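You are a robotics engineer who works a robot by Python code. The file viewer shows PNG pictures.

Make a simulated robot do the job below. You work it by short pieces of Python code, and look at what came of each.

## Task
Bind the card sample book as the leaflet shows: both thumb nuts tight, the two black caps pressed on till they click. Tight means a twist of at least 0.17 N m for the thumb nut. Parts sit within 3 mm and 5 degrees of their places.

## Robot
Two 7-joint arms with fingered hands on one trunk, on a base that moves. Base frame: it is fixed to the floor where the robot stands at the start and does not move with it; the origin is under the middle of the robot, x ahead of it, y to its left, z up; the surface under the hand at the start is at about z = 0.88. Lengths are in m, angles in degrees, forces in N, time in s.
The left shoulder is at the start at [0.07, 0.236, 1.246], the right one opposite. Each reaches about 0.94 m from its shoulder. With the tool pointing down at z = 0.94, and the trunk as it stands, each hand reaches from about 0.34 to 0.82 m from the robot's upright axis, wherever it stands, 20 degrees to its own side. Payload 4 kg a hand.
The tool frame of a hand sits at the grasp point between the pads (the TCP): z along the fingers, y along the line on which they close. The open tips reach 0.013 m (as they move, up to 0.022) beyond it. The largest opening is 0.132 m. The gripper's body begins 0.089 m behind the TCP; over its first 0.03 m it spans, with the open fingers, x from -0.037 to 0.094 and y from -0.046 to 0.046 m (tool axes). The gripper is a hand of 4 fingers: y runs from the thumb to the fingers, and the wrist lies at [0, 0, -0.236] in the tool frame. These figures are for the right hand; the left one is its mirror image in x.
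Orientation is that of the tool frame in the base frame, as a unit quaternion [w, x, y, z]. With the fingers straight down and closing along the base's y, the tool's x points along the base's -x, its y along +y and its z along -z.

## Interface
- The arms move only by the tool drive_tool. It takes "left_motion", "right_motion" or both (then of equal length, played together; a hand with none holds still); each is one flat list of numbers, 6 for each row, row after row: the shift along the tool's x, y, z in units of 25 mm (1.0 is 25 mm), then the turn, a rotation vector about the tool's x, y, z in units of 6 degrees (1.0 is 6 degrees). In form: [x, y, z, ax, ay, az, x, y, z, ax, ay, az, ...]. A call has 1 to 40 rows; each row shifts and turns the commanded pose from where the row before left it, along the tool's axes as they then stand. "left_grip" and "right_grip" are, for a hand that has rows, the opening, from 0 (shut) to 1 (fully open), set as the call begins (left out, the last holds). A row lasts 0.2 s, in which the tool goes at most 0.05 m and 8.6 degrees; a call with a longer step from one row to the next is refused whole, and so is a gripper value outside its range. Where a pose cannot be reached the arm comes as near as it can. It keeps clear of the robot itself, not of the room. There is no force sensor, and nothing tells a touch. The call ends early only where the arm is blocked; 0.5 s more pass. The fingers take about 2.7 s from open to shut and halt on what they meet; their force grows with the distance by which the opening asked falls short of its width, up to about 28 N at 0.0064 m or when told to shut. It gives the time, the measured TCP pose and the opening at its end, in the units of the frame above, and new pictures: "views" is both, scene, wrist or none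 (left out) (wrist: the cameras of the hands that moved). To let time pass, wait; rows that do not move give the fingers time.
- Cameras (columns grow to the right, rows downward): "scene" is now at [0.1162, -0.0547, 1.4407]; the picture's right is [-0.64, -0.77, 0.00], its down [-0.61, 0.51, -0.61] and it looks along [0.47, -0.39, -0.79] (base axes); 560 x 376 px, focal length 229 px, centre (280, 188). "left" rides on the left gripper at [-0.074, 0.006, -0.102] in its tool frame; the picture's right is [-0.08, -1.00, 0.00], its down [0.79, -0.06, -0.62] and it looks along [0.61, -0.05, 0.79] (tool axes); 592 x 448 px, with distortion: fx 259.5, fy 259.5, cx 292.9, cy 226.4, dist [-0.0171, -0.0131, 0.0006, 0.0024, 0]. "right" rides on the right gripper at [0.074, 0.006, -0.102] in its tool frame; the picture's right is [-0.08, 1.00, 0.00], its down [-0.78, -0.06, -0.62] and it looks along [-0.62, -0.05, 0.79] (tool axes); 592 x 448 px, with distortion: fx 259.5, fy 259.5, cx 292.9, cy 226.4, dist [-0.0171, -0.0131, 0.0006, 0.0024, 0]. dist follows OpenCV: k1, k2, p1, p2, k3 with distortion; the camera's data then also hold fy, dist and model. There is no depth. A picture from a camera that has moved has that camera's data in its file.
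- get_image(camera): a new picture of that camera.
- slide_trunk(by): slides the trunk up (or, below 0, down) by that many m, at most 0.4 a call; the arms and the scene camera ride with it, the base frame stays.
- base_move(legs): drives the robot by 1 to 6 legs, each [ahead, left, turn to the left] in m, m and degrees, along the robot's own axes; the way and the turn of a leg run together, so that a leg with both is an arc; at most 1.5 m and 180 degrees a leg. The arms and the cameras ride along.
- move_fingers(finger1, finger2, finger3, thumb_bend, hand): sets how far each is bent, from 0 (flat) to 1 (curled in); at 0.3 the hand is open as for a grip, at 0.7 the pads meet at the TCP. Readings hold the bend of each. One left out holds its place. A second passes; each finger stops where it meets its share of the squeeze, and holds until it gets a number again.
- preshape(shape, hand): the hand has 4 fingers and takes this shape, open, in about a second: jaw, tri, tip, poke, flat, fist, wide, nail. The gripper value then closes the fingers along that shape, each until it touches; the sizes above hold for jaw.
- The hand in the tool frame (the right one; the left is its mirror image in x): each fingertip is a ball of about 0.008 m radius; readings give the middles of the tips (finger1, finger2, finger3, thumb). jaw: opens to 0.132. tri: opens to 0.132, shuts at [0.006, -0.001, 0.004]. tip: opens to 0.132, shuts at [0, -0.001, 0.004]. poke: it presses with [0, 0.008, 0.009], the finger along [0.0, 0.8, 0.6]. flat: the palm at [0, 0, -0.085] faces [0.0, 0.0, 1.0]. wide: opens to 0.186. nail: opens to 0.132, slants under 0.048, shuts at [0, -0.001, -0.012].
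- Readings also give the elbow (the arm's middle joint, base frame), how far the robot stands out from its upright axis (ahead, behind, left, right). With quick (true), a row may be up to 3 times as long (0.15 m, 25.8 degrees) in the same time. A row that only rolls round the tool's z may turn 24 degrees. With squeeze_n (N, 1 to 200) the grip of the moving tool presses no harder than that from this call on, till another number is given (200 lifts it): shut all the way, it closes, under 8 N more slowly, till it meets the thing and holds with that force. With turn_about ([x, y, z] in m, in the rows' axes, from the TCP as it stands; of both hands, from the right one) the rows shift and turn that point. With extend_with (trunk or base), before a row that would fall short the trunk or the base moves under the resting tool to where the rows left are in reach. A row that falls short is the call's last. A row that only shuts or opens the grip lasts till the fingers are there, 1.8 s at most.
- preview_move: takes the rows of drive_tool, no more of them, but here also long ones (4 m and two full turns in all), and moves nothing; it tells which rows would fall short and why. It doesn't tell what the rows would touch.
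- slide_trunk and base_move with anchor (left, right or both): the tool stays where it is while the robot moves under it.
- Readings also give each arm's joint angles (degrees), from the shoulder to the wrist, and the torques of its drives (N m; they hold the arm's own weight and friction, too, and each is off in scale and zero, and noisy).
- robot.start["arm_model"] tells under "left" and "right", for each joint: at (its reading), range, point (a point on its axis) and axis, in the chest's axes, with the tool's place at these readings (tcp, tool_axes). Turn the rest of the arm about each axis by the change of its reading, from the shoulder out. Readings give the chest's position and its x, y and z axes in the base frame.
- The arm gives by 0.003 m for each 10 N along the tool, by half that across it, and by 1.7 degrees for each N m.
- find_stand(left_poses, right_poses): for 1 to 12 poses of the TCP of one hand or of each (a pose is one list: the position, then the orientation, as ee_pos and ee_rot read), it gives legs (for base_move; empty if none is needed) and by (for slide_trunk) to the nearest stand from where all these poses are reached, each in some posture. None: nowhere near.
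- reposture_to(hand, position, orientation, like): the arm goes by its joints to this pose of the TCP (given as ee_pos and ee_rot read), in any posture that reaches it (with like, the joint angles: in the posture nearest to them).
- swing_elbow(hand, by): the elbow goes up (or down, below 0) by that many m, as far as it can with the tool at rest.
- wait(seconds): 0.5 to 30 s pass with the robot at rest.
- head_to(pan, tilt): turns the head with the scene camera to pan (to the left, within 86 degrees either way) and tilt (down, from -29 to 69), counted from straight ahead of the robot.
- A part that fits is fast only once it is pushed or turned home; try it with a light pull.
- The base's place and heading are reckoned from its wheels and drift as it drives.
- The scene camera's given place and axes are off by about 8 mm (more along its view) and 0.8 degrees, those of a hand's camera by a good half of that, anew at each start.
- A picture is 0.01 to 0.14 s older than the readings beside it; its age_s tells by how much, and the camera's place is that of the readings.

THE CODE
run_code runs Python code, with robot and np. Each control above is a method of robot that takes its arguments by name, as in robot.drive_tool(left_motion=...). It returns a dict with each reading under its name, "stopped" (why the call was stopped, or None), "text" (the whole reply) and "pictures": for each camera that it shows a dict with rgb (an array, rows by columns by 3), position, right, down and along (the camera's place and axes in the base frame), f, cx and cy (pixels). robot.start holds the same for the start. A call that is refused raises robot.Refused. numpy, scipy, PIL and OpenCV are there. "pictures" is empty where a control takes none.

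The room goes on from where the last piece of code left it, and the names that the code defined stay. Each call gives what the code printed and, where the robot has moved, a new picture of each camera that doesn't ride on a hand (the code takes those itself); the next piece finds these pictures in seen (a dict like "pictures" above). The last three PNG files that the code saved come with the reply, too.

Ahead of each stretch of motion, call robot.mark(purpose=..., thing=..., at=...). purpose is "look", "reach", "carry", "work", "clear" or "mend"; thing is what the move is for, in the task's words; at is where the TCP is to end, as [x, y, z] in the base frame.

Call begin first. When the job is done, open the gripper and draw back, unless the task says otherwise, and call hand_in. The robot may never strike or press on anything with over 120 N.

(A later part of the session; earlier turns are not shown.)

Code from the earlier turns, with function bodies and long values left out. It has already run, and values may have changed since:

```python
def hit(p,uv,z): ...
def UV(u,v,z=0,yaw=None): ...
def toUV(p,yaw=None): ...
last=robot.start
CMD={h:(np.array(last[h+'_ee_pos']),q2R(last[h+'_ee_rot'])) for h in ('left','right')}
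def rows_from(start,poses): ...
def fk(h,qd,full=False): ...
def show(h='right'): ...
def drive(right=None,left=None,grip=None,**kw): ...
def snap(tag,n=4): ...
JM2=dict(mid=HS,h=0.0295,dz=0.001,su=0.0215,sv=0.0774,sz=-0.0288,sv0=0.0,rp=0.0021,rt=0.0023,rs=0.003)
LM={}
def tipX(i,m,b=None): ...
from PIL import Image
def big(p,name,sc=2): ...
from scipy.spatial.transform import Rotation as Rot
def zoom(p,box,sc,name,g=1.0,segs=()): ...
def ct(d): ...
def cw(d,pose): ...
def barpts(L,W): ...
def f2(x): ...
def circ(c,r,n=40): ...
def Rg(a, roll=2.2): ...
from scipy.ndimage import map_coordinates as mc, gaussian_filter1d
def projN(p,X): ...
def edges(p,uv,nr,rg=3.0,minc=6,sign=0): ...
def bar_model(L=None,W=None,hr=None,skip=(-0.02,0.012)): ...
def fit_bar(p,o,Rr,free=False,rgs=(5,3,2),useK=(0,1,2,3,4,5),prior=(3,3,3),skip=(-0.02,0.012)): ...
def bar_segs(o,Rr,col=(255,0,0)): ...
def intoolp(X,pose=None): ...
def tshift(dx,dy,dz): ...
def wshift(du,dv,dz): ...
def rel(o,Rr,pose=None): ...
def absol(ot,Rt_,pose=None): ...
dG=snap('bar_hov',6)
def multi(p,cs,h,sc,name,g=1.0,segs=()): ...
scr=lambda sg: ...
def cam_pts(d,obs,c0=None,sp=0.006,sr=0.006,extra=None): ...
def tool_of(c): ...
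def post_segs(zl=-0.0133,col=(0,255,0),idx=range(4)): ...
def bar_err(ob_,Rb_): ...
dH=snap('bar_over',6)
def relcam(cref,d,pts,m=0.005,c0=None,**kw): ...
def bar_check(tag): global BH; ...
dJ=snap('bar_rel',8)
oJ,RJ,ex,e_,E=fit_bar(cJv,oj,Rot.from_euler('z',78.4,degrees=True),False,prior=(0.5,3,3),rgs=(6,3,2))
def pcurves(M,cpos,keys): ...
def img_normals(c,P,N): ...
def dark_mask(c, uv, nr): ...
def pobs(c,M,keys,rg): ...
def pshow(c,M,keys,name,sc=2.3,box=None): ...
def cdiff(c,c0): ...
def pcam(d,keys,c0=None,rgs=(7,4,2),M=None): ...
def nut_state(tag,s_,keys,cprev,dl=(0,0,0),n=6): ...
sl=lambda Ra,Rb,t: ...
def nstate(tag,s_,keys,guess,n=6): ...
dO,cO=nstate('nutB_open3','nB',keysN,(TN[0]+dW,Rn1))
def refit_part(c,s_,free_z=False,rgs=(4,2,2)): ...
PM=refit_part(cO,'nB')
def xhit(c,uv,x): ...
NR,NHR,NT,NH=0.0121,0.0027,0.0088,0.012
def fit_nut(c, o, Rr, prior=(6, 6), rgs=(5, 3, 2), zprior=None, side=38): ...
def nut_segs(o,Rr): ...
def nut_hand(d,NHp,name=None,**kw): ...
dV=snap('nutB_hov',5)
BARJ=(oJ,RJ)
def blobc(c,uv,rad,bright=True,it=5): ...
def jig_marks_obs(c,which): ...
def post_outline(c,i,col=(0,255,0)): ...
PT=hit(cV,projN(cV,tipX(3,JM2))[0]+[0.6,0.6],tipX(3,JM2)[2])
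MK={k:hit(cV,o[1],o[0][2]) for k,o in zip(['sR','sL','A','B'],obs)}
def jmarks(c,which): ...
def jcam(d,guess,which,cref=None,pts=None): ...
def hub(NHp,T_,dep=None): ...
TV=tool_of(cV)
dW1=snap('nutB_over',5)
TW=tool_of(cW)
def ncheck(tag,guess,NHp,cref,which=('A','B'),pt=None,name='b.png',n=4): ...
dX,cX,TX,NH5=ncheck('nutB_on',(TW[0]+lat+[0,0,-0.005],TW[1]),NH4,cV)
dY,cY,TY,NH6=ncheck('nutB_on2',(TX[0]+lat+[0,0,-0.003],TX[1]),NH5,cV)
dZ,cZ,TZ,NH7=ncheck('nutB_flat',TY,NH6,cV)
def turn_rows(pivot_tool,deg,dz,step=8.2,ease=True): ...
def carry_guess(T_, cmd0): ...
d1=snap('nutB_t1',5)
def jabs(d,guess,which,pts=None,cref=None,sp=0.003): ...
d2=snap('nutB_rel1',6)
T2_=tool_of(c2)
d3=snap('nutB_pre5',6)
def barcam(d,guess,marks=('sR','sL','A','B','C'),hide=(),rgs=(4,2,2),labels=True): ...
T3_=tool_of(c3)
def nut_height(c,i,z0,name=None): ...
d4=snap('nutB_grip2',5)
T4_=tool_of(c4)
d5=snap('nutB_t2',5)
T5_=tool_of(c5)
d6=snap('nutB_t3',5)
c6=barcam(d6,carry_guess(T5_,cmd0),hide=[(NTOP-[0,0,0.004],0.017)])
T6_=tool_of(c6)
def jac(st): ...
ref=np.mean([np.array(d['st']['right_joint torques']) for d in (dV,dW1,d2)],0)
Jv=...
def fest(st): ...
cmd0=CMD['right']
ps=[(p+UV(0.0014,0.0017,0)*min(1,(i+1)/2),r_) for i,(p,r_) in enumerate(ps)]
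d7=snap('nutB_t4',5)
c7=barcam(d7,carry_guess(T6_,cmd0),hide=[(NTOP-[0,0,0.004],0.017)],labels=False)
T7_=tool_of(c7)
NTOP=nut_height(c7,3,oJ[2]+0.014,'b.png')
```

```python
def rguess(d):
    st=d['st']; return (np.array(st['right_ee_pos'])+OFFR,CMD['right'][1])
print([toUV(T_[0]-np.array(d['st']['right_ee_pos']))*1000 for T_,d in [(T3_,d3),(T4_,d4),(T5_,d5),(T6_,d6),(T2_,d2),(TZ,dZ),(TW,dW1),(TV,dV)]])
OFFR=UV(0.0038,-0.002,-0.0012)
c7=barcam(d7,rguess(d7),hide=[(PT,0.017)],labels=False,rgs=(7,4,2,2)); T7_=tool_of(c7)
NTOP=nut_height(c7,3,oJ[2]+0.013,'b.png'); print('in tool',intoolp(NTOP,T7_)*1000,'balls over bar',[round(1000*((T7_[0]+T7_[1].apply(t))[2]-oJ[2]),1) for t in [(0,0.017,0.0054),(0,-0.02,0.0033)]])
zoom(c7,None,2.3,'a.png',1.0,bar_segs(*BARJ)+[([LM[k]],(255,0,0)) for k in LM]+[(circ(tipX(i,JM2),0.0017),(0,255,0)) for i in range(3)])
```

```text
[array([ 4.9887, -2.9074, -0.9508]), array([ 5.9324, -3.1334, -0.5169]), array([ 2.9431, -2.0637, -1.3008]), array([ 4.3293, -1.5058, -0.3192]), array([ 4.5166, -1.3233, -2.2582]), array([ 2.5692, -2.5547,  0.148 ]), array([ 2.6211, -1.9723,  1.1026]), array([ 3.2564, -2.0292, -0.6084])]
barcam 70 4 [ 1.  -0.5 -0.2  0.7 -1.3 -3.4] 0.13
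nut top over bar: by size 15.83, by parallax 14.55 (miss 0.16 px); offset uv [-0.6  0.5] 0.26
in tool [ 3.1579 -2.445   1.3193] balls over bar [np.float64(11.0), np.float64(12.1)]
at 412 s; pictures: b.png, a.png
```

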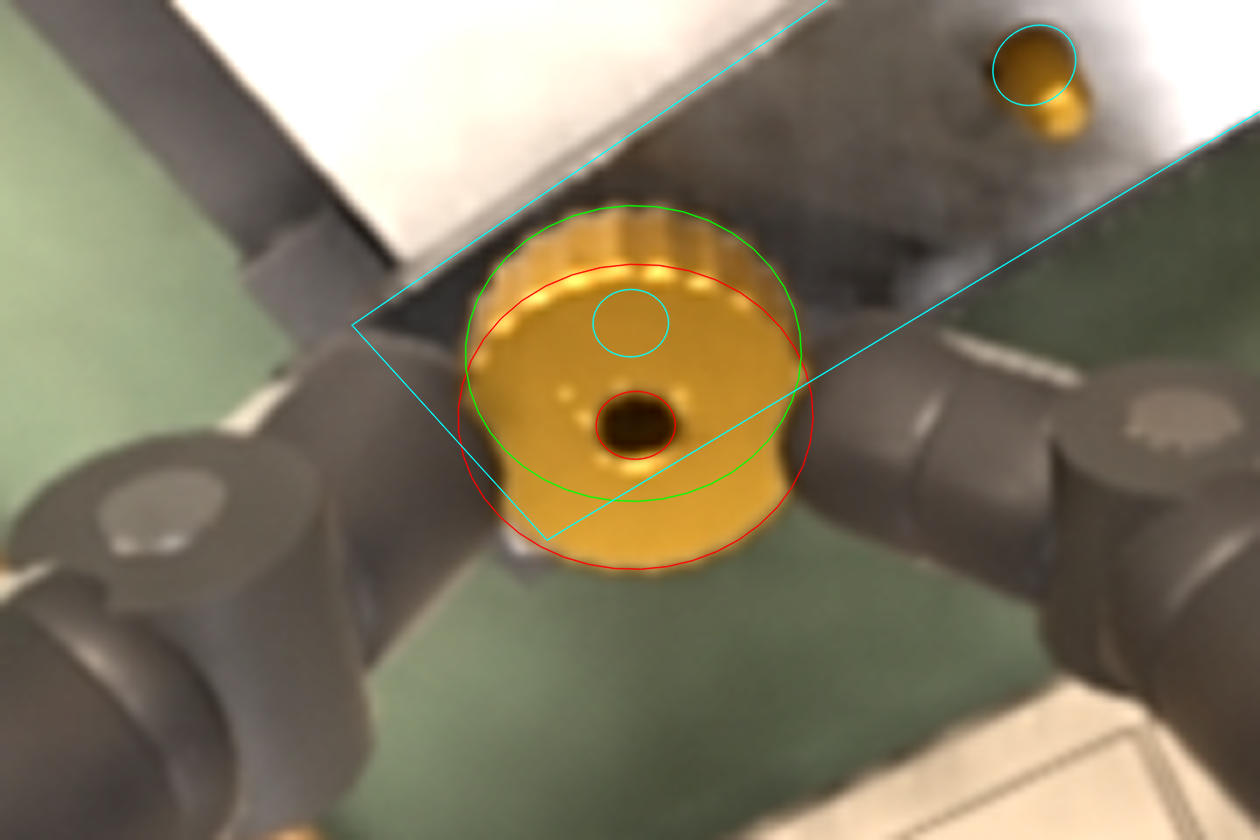

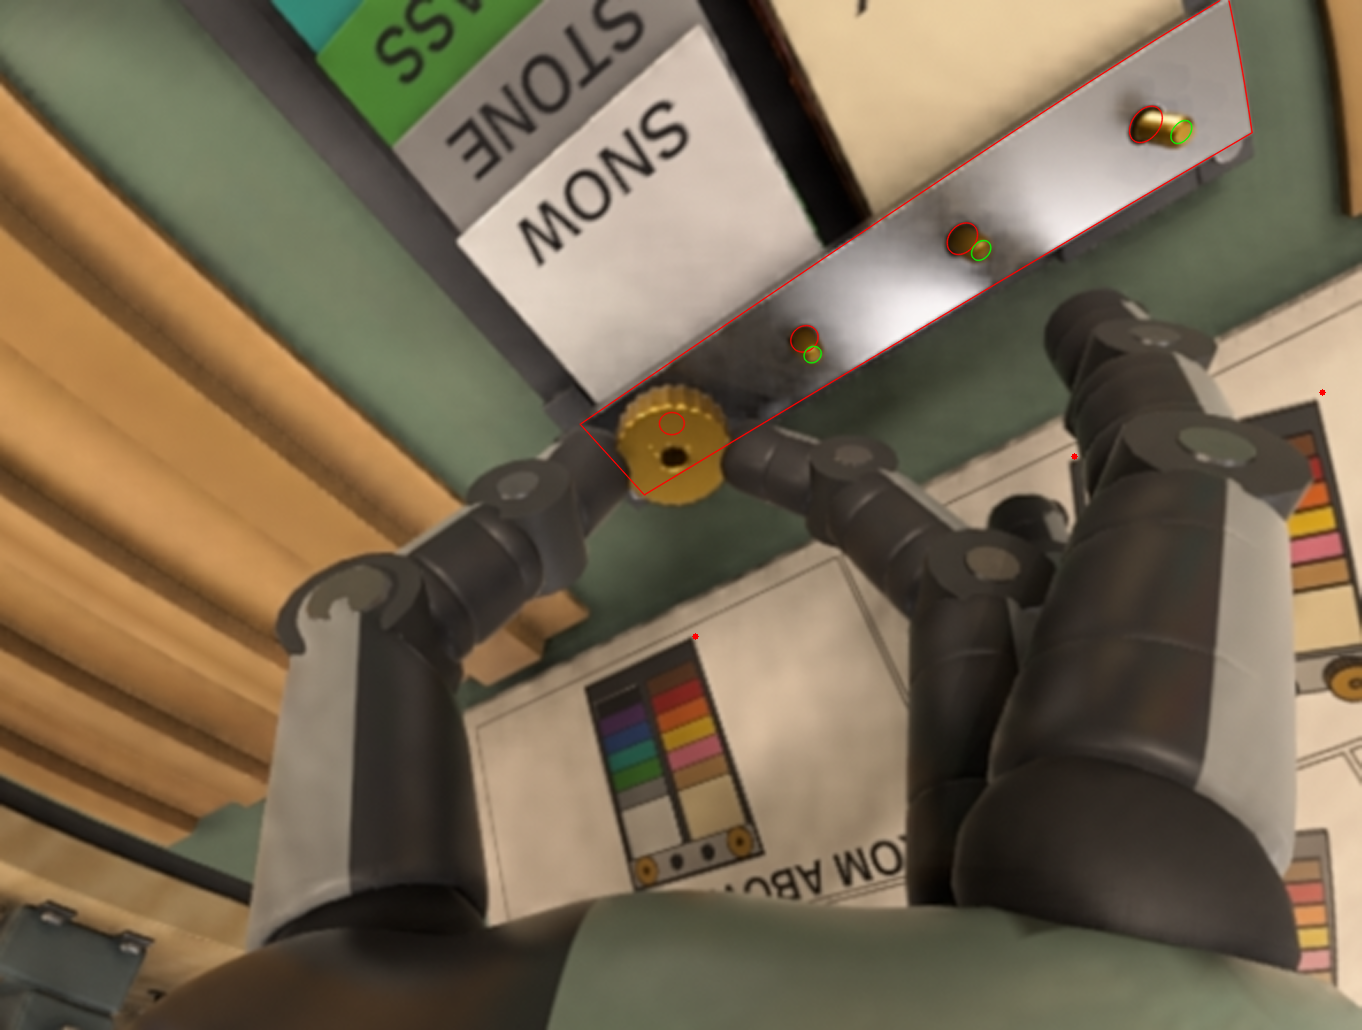

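```python
CMD3=(UV(0.5412,-0.2609,0.9336),Rg(198,1.6))
def swing_back(deg,target,grip=0.036,lift=0.006):
    p0,Rc=CMD['right']; p1=p0+[0,0,lift]; ps=[(p0,Rc),(p0+[0,0,lift*0.5],Rc),(p1,Rc)]; Rr=Rc
    n=int(np.ceil((deg-10)/23.5)); 
    for a in [(deg-4)/n]*n:
        Rr=Rr*Rot.from_euler('z',-a,degrees=True); ps.append((p1,Rr))
    for a in (0.6,1): ps.append((p1+(target[0]-p1)*a,sl(Rr,target[1],a)))
    t=robot.preview_move(right_motion=rows_from(CMD['right'],ps))['text']
    assert 'every row' in t,t
    drive(ps,None,grip/0.132); show()
robot.mark(purpose='reach',thing='thumb nut',at=[float(x) for x in CMD3[0]-[0,0,0.0065]])
swing_back(228,CMD3)
d8=snap('nutB_pre6',8); c8=barcam(d8,rguess(d8),hide=[(PT,0.017)],rgs=(7,4,2,2),marks=(),labels=False); T8_=tool_of(c8)
NTOP=nut_height(c8,3,oJ[2]+0.0135,'b.png'); print('in tool',intoolp(NTOP,T8_)*1000)
c3b=barcam(d3,T3_,hide=[(PT,0.017)],marks=(),labels=False); nut_height(c3b,3,oJ[2]+0.014,'c.png')
zoom(c8,None,2.3,'a.png',1.0,bar_segs(*BARJ)+[([MK[k]],(255,0,0)) for k in MK]+[(circ(tipX(i,JM2),0.0017),(0,255,0)) for i in range(3)])
```

```text
t 416.9 right uvz [ 0.5412 -0.259   0.9342] err mm [-0.   1.9  0.6] deg [-0.47 -0.04  0.08] w 0.0354 j [87.8, 0.2, -131.3, 119.7, -55.3, -20.2, -64.2]
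barcam 66 0 [ 0.9 -4.   1.8 -3.8  2.6 -5.3] 0.1
nut top over bar: by size 15.40, by parallax 13.70 (miss 1.42 px); offset uv [ 1.1 -0.5] 0.24
in tool [-0.605  -3.6535 11.6433]
barcam 63 0 [-0.2 -0.6  1.3 -3.2 -1.5 -4. ] 0.16
nut top over bar: by size 15.61, by parallax 15.20 (miss 0.93 px); offset uv [ 0.4 -0.4] 0.29
at 417 s; pictures: scene, b.png, c.png, a.png
```

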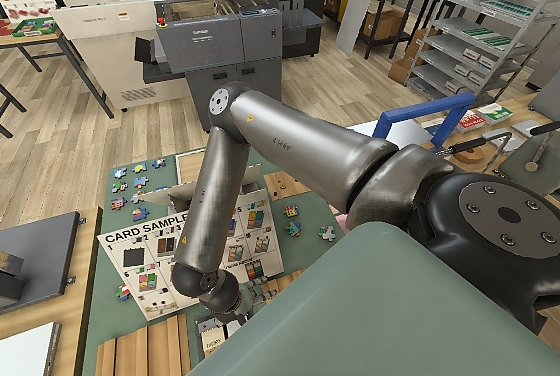

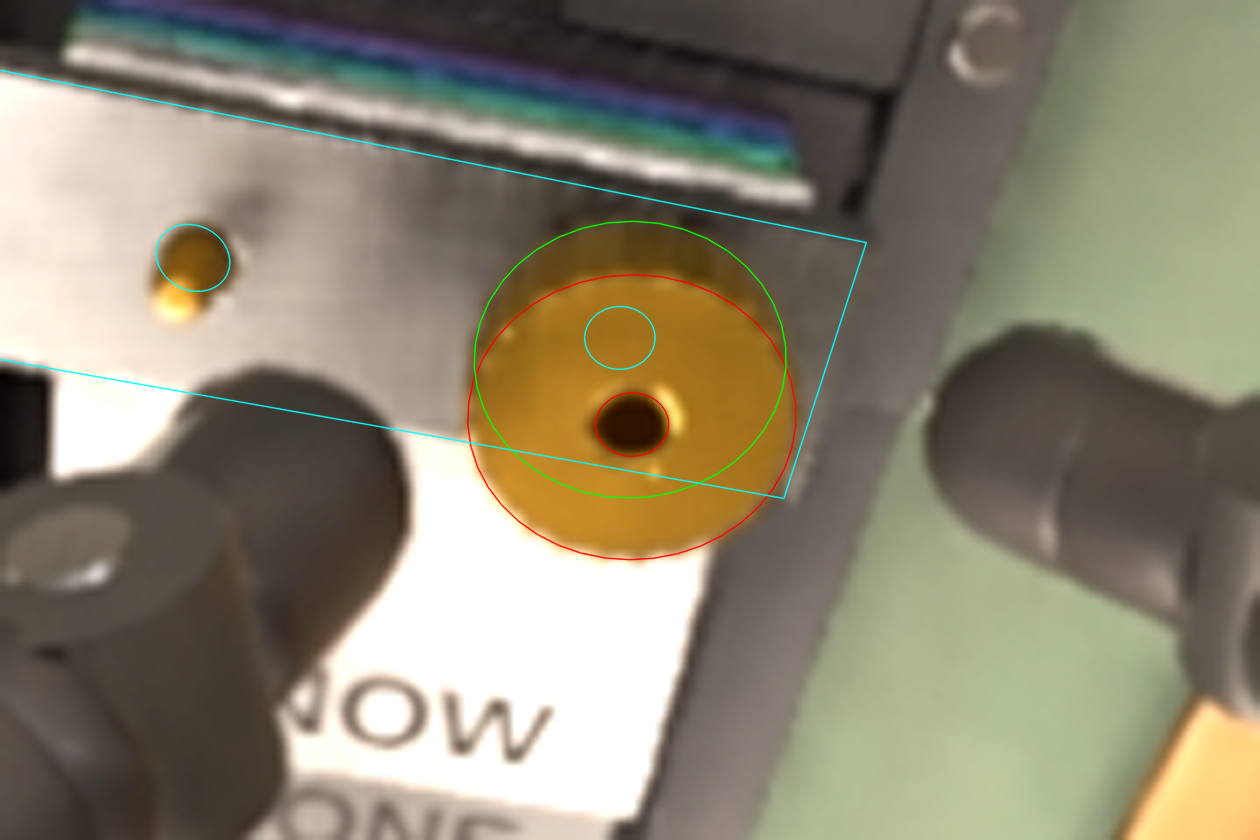

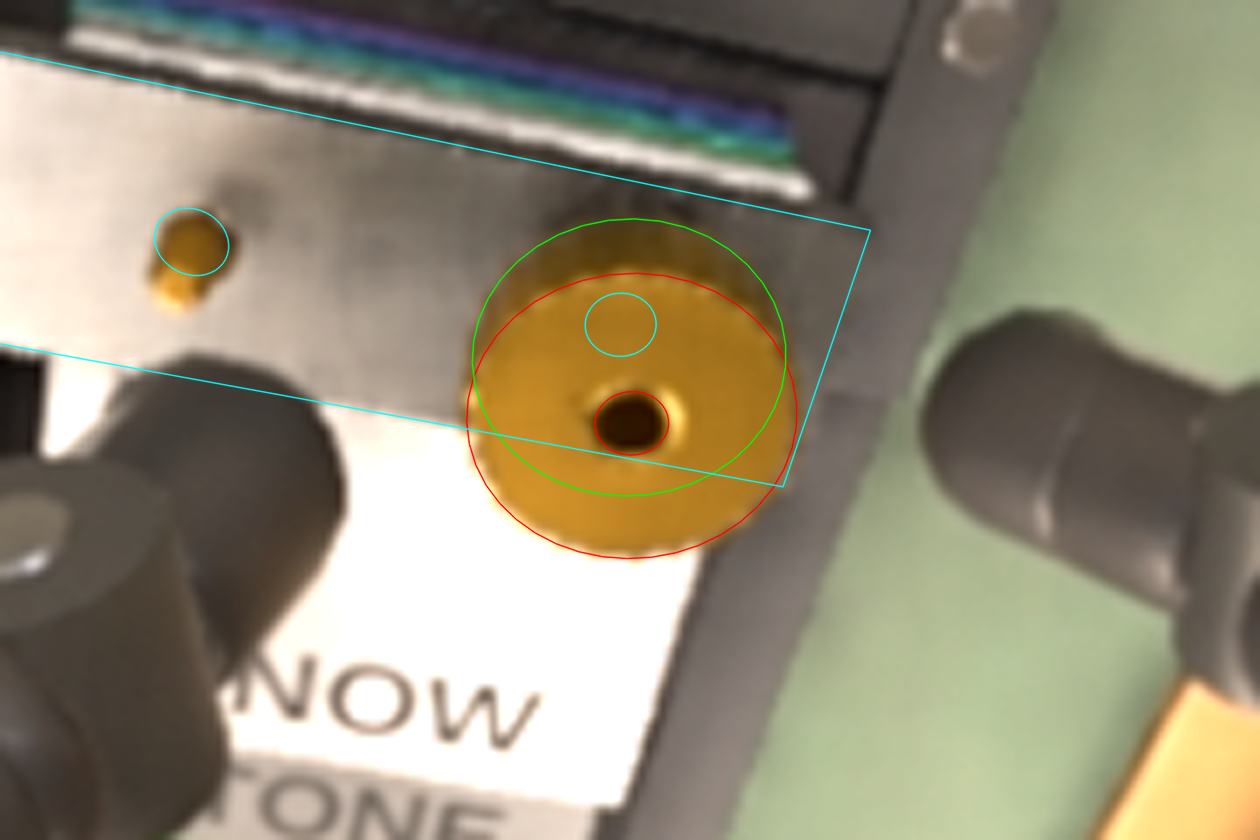

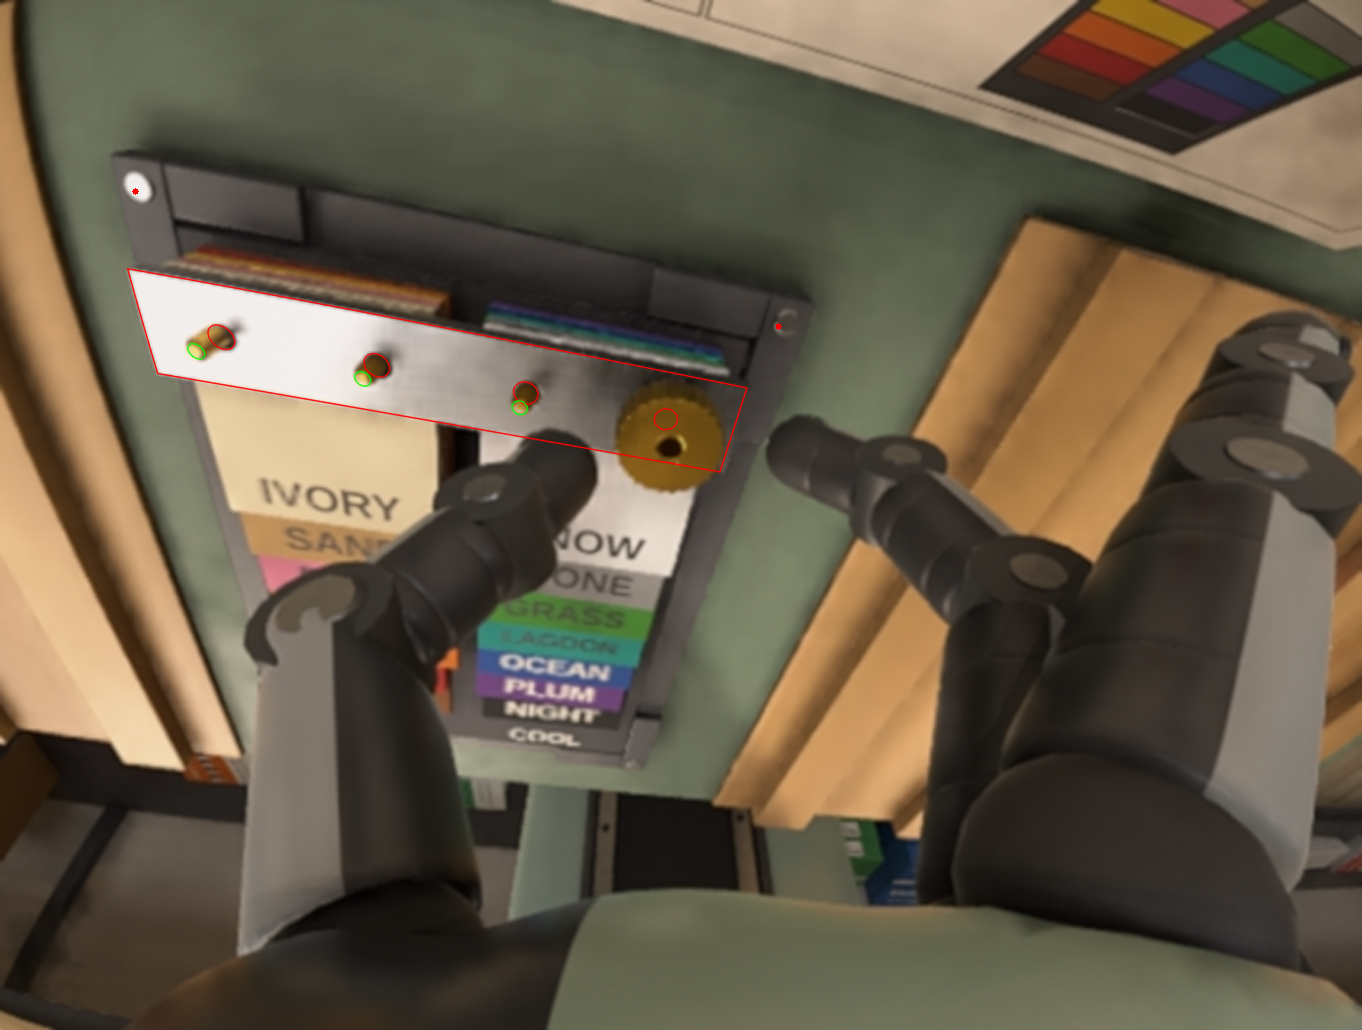

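```python
def hole_tool(d,ztool,g=(0.0,-0.002)):
    c=ct(d); uv=blobc(c,projN(c,np.array([g[0],g[1],ztool]))[0],4.5); return hit(c,uv,ztool),uv
print(hole_tool(d3,0.0092),hole_tool(d8,0.0105,(0,-0.0035)))
p0,Rc=CMD['right']; Rk=Rg(211,1.6); Pn=p0+Rc.apply([-0.0003+0.0008,-0.0030,0.0105]); Tk=Pn-Rk.apply([0,-0.0018,0.0035])
print(toUV(Tk))
ps=[(p0+(Tk-p0)*np.array([a,a,b]),sl(Rc,Rk,a)) for a,b in [(0.5,0.2),(1,0.6),(1,1)]]
drive(ps,None,0.031/0.132); show()
d9=snap('nutB_open7',4); X,uv=hole_tool(d9,0.0035); print(X*1000,uv)
zoom(d9['p'],(200,140,390,260),6,'b.png',1.5)
```

```text
(array([-0.0004, -0.0017,  0.0092]), array([294.4126, 196.1291])) (array([-0.    , -0.0037,  0.0105]), array([290.5748, 194.3606]))
[ 0.5417 -0.2596  0.9266]
t 417.9 right uvz [ 0.5419 -0.2596  0.9265] err mm [ 0.2  0.  -0.1] deg [-0.29  0.05 -0.  ] w 0.0293 j [85.2, 1.0, -130.5, 118.3, -56.9, -22.1, -78.5]
[-0.039  -2.2856  3.5   ] [293.1907 201.4775]
at 418 s; pictures: scene, b.png
```

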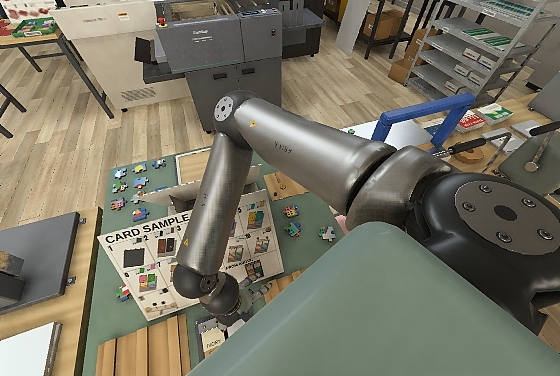

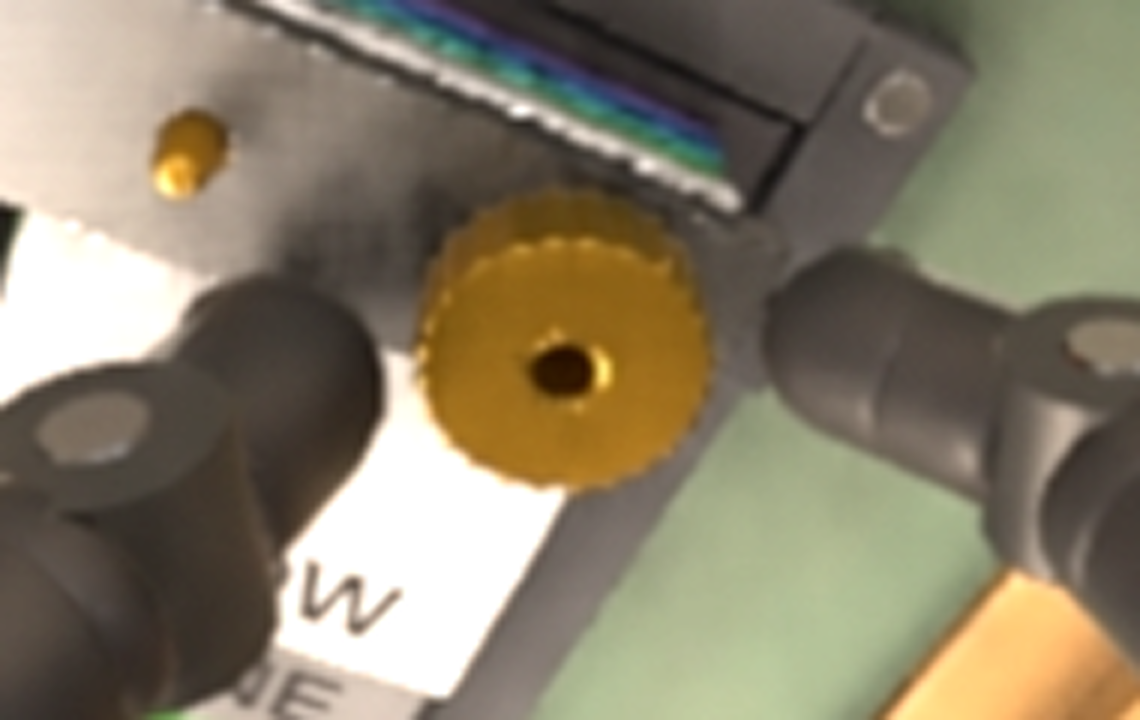

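```python
robot.mark(purpose='work',thing='thumb nut',at=[float(x) for x in CMD['right'][0]])
drive([CMD['right']],None,0.0,squeeze_n=11)
d10=snap('nutB_grip3',3); print(hole_tool(d10,0.0035))
ps=turn_rows(np.array([0.0,-0.0022,0.004]),120,-0.0002); drive(ps); show(); print(last['right_joint torques'],fest(last))
d11=snap('nutB_t5',4); print(hole_tool(d11,0.0035))
zoom(d10['p'],(220,150,370,250),8,'a.png',1.5); zoom(d11['p'],(220,150,370,250),8,'b.png',1.5)
```

```text
(array([-0.0006, -0.0018,  0.0035]), array([294.2498, 202.3663]))
t 422.8 right uvz [ 0.5393 -0.2574  0.9261] err mm [ 0.7  0.5 -0.3] deg [-0.41  0.06 -0.12] w 0.0191 j [73.8, 11.3, -117.5, 117.1, -68.8, -26.5, 33.5]
[14.39, -3.91, 8.42, 6.31, 1.02, 0.66, 0.13] [-3.9559  1.7357  1.3122]
(array([ 0.0002, -0.0013,  0.0035]), array([295.1696, 200.8675]))
at 423 s; pictures: scene, a.png, b.png
```

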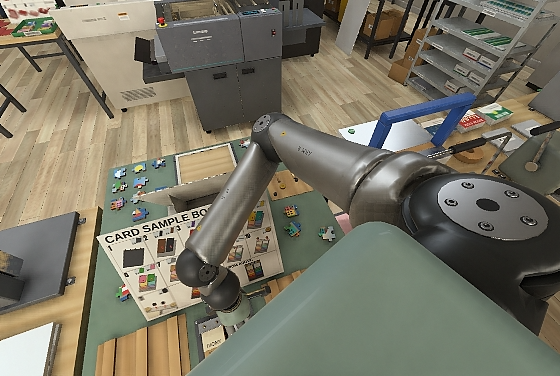

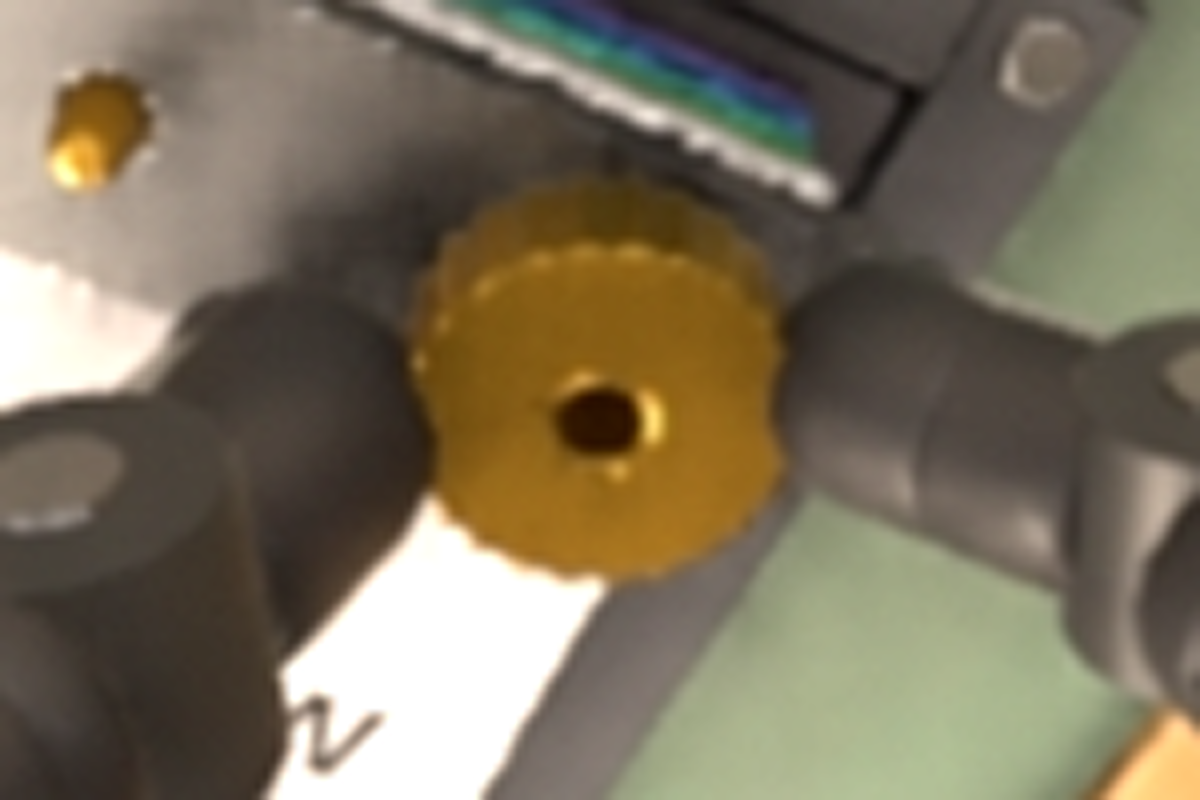

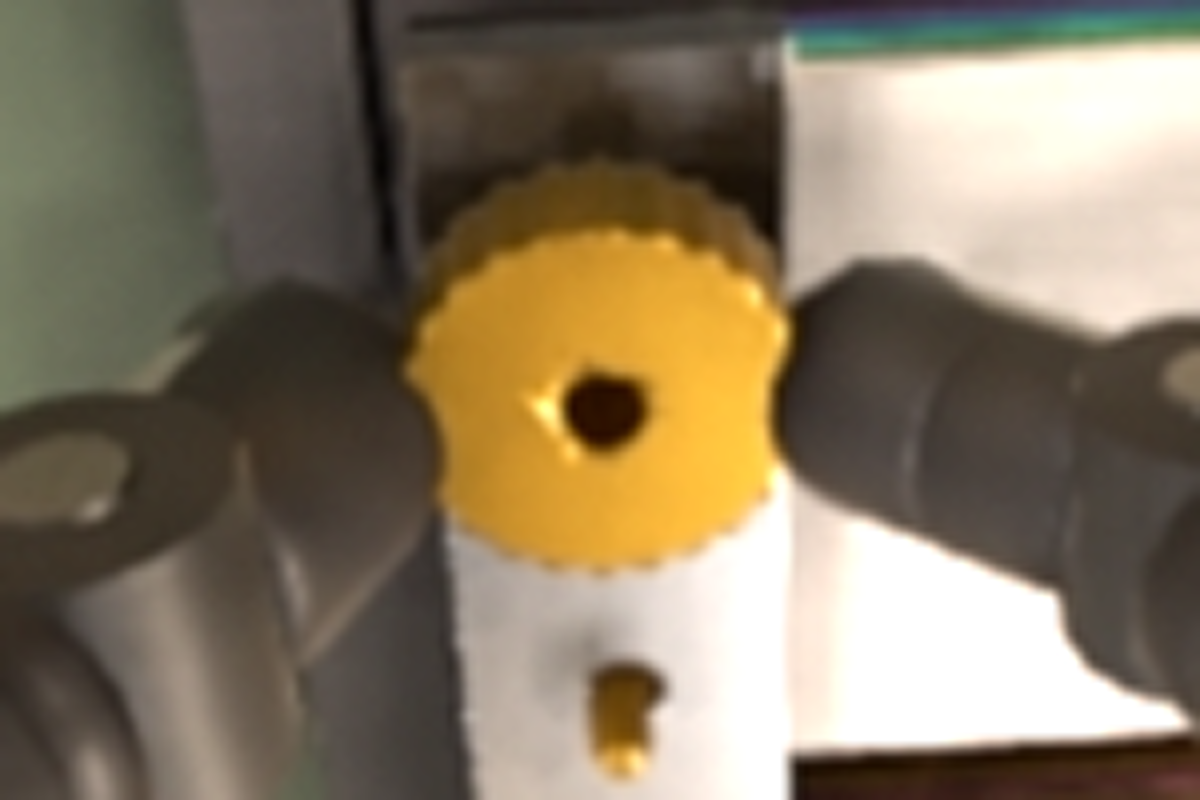

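```python
def rim_profile(c,o,Rr,angs,r0=0.0113,r1=0.0131,z=0.0):
    im=np.asarray(c['rgb'],float).mean(-1); rr=np.linspace(r0,r1,7); v=[]
    for r_ in rr:
        uv=projN(c,o+Rr.apply(np.c_[r_*np.cos(angs),r_*np.sin(angs),np.full(len(angs),z)])); v.append(mc(im,[uv[:,1],uv[:,0]],order=3,mode='nearest'))
    return np.mean(v,0)
angs=np.radians(np.arange(0,360,0.5))
pr_=rim_profile(cO,UV(PM['nBu'],PM['nBv'],PM['nz']),Rot.identity(),angs); pr_=pr_-gaussian_filter1d(pr_,16,mode='wrap')
sp=np.abs(np.fft.rfft(pr_)); print([(int(k),int(sp[k])) for k in np.argsort(-sp)[:6]])
NK=int(15+np.argmax(sp[15:60]))
def knurl(d,ztool=0.0035):
    c=ct(d); o,_=hole_tool(d,ztool); Rr=Rot.from_euler('x',180,degrees=True); out_=[]
    for lo,hi,z,r0,r1 in [(-50,50,0,0.0113,0.0127),(130,230,0,0.0113,0.0131),(-45,45,-NT,0.0115,0.0131),(-45,45,-0.004,0.0120,0.0122)]:
        a=np.radians(np.arange(lo,hi,0.5)); v=rim_profile(c,o,Rr,a,r0,r1,z); v=v-gaussian_filter1d(v,14,mode='nearest'); w=np.hanning(len(a))
        F=(w*v*np.exp(-1j*NK*a)).sum()/w.sum(); out_.append((round(float(np.degrees(-np.angle(F))/NK),1),round(float(abs(F)),1)))
    return out_
print(NK)
for d in (d4,d5,d6,d7,d9,d10,d11): print(d['tag'],knurl(d))
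```

```text
[(25, 766), (29, 585), (26, 518), (27, 448), (24, 429), (28, 362)]
25
nutB_grip2 [(-2.9, 2.2), (-2.2, 4.2), (-2.7, 0.9), (3.3, 0.1)]
nutB_t2 [(-0.0, 1.1), (0.1, 4.0), (1.7, 1.0), (-3.5, 0.3)]
nutB_t3 [(-1.8, 5.5), (0.6, 0.2), (1.1, 1.6), (-2.7, 1.2)]
nutB_t4 [(2.5, 7.7), (-6.5, 1.4), (3.2, 4.0), (5.1, 2.3)]
nutB_open7 [(-0.9, 2.9), (0.7, 3.1), (-1.4, 0.8), (5.6, 0.0)]
nutB_grip3 [(-0.4, 2.4), (1.1, 3.4), (-0.7, 0.5), (6.8, 0.2)]
nutB_t5 [(-5.8, 1.6), (-5.1, 2.8), (-2.9, 1.2), (5.8, 0.4)]
at 423 s; pictures: none, as the robot has not moved
```

```python
def knurl_strip(ds,name,zt=0.0035):
    rows=[]
    for d in ds:
        c=ct(d); o,_=hole_tool(d,zt); Rr=Rot.from_euler('x',180,degrees=True); a=np.radians(np.linspace(-180,180,1441)); rr=np.linspace(0.0095,0.0175,120)
        P=o+Rr.apply(np.c_[np.outer(rr,np.cos(a)).ravel(),np.outer(rr,np.sin(a)).ravel(),np.zeros(len(a)*len(rr))]); uv=projN(c,P)
        im=np.asarray(c['rgb'],float); v=np.stack([mc(im[...,k],[uv[:,1],uv[:,0]],order=3,mode='nearest') for k in range(3)],-1).reshape(len(rr),len(a),3)
        v=np.clip(v*1.4,0,255).astype(np.uint8); v[:6,::40]=(255,0,0); rows+=[v,np.zeros((4,len(a),3),np.uint8)]
    Image.fromarray(np.vstack(rows)).save(name)
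ps=turn_rows(np.array([0.0,-0.002,0.004]),7,0,ease=False); ps=[(p+UV(0.0015,-0.0008,0),r_) for p,r_ in ps]
drive(ps); show(); print(last['right_joint torques'],fest(last))
d12=snap('nutB_t6',6); print(knurl(d11),knurl(d12),sep='\n'); knurl_strip([d10,d11,d12],'a.png')
```

```text
t 423.4 right uvz [ 0.5396 -0.2576  0.9261] err mm [-0.5  0.8 -0.3] deg [-0.41 -0.14 -0.13] w 0.0191 j [73.1, 12.1, -116.7, 117.3, -69.3, -27.2, 39.8]
[15.49, -3.84, 7.78, 5.75, 0.39, 0.6, 0.11] [-2.4352  0.2505  1.898 ]
[(-5.8, 1.6), (-5.1, 2.8), (-2.9, 1.2), (5.8, 0.4)]
[(-6.3, 2.7), (-5.5, 0.9), (-2.7, 1.0), (6.4, 1.1)]
at 423 s; pictures: scene, a.png
```

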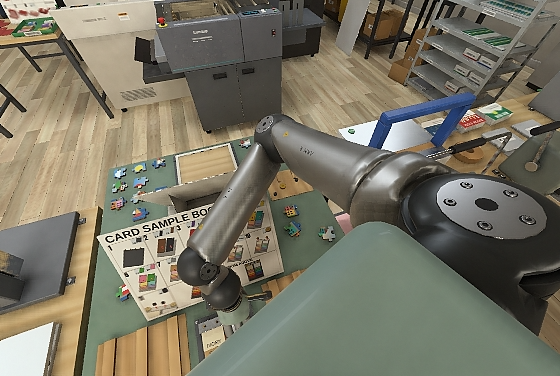

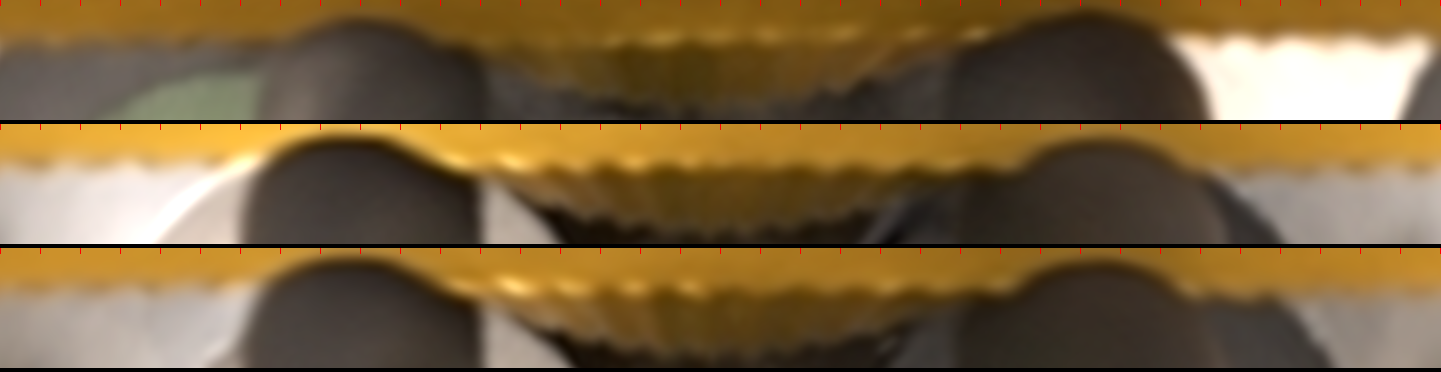

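```python
NK=24
def alpha():
    y=toUV(CMD['right'][1].apply([0,1,0])); return np.degrees(np.arctan2(-y[0],y[1]))
print(alpha())
ps=turn_rows(np.array([0.0,-0.002,0.004]),109,-0.0003); ps=[(p+UV(0.001,-0.0003,0),r_) for p,r_ in ps]
print(robot.preview_move(right_motion=rows_from(CMD['right'],ps))['text'][:30])
drive(ps); show(); print(last['right_joint torques'],fest(last))
d13=snap('nutB_t7',5)
drive(turn_rows(np.array([0.0,-0.002,0.004]),7,0,ease=False)); show(); print(last['right_joint torques'],fest(last))
d14=snap('nutB_t8',5)
for d in (d12,d13,d14): print(knurl(d),hole_tool(d,0.0035)[1])
knurl_strip([d12,d13,d14],'a.png'); zoom(d14['p'],(200,130,400,260),6,'b.png',1.4)
```

```text
84.00000000000003
every row is in reach
right fi
t 426.8 right uvz [ 0.5422 -0.2577  0.9265] err mm [-1.5 -0.5  0.4] deg [-0.14  0.06  0.02] w 0.0191 j [71.8, 12.9, -116.0, 118.4, -70.5, -31.1, 149.1]
[17.87, -2.63, 8.9, 4.51, 0.51, -0.99, 0.16] [2.3171 3.8317 1.0709]
t 427.3 right uvz [ 0.5421 -0.2577  0.9261] err mm [-1.8 -0.4  0. ] deg [-0.5  -0.23 -0.31] w 0.0191 j [71.0, 12.6, -115.3, 118.0, -72.1, -31.5, 157.0]
[17.15, -3.39, 8.92, 3.95, 0.36, -0.85, 0.16] [2.2066 3.4978 0.3452]
[(-6.0, 3.1), (1.3, 0.9), (-2.7, 1.1), (7.1, 1.2)] [295.336  200.9453]
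[(-2.0, 5.1), (-3.3, 1.6), (-1.4, 3.3), (0.9, 2.5)] [294.3562 200.2996]
[(-1.3, 6.7), (-3.7, 1.0), (-0.6, 2.8), (1.1, 2.5)] [294.5696 200.7161]
at 427 s; pictures: scene, a.png, b.png
```

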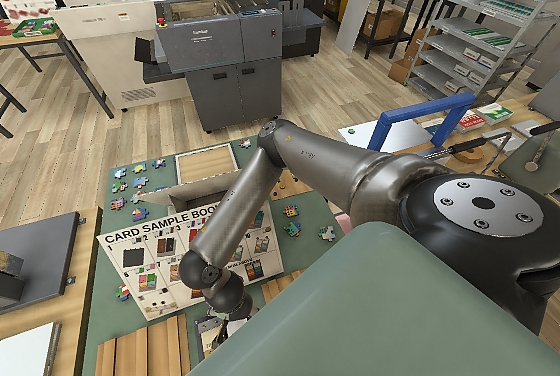

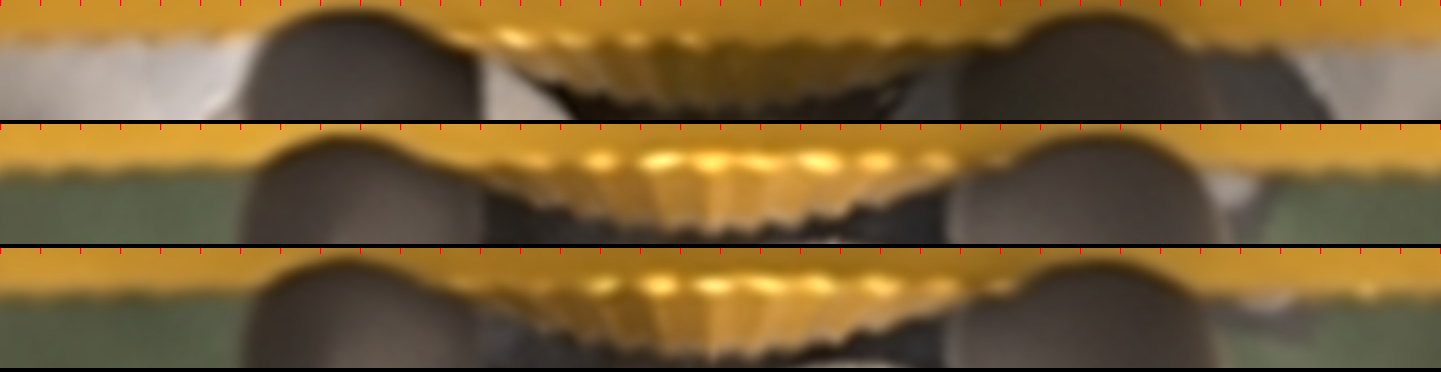

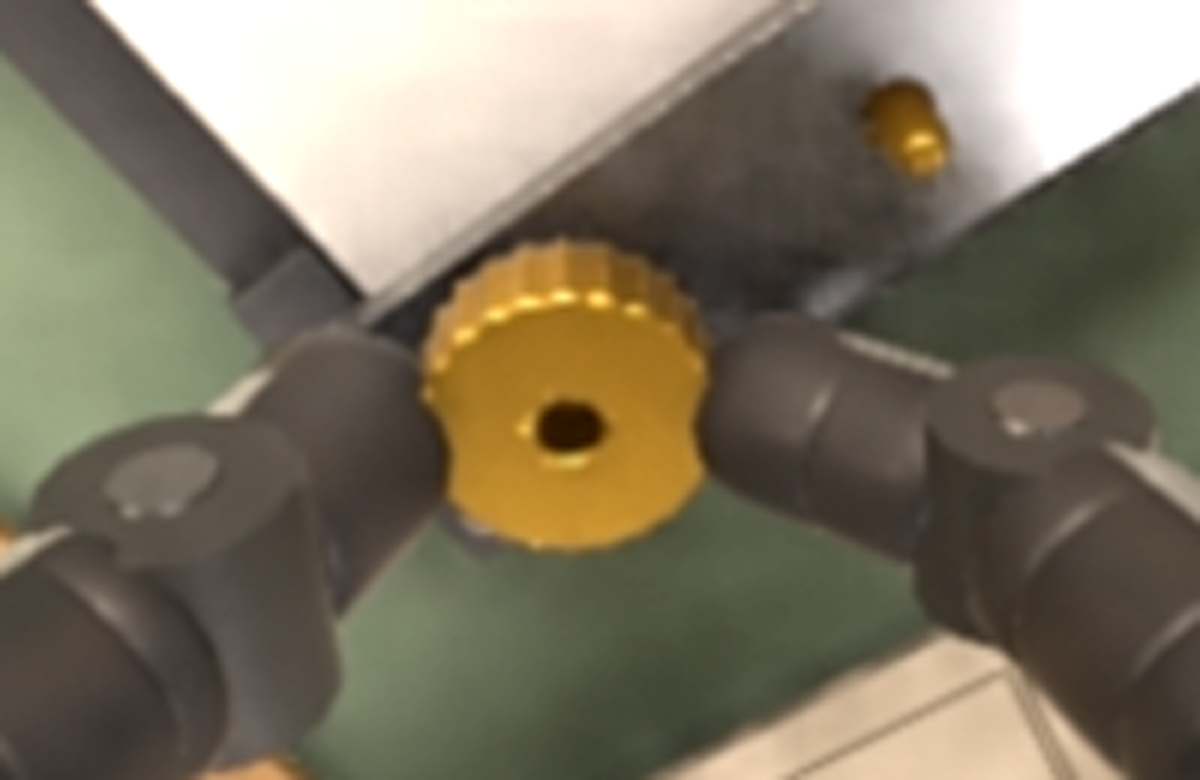

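```python
PIVW=UV(0.5428,-0.2592,0)
def pose_at(a,z,roll=1.6,py=-0.0011,piv=None):
    Rr=Rg(a,roll); piv=PIVW if piv is None else piv; p=piv-Rr.apply([0,py,0.004]); p[2]=z; return (p,Rr)
robot.mark(purpose='reach',thing='thumb nut',at=[float(x) for x in pose_at(211,0.926)[0]])
tg=pose_at(211,0.9305); print(toUV(tg[0]))
swing_back(alpha()*-1+211,tg,grip=0.033,lift=0.005)
d15=snap('nutB_pre8',8); print(hole_tool(d15,0.008))
zoom(d9['p'],(200,130,390,260),7,'a.png',1.5); zoom(d15['p'],(200,130,390,260),7,'b.png',1.5)
```

```text
[ 0.5433 -0.26    0.9305]
t 431.5 right uvz [ 0.5425 -0.2582  0.9313] err mm [-0.8  1.8  0.8] deg [-0.25 -0.06 -0.  ] w 0.0334 j [85.2, 2.0, -129.0, 119.0, -58.5, -22.0, -78.3]
(array([-0.0011, -0.0024,  0.008 ]), array([293.2503, 198.6157]))
at 432 s; pictures: scene, a.png, b.png
```

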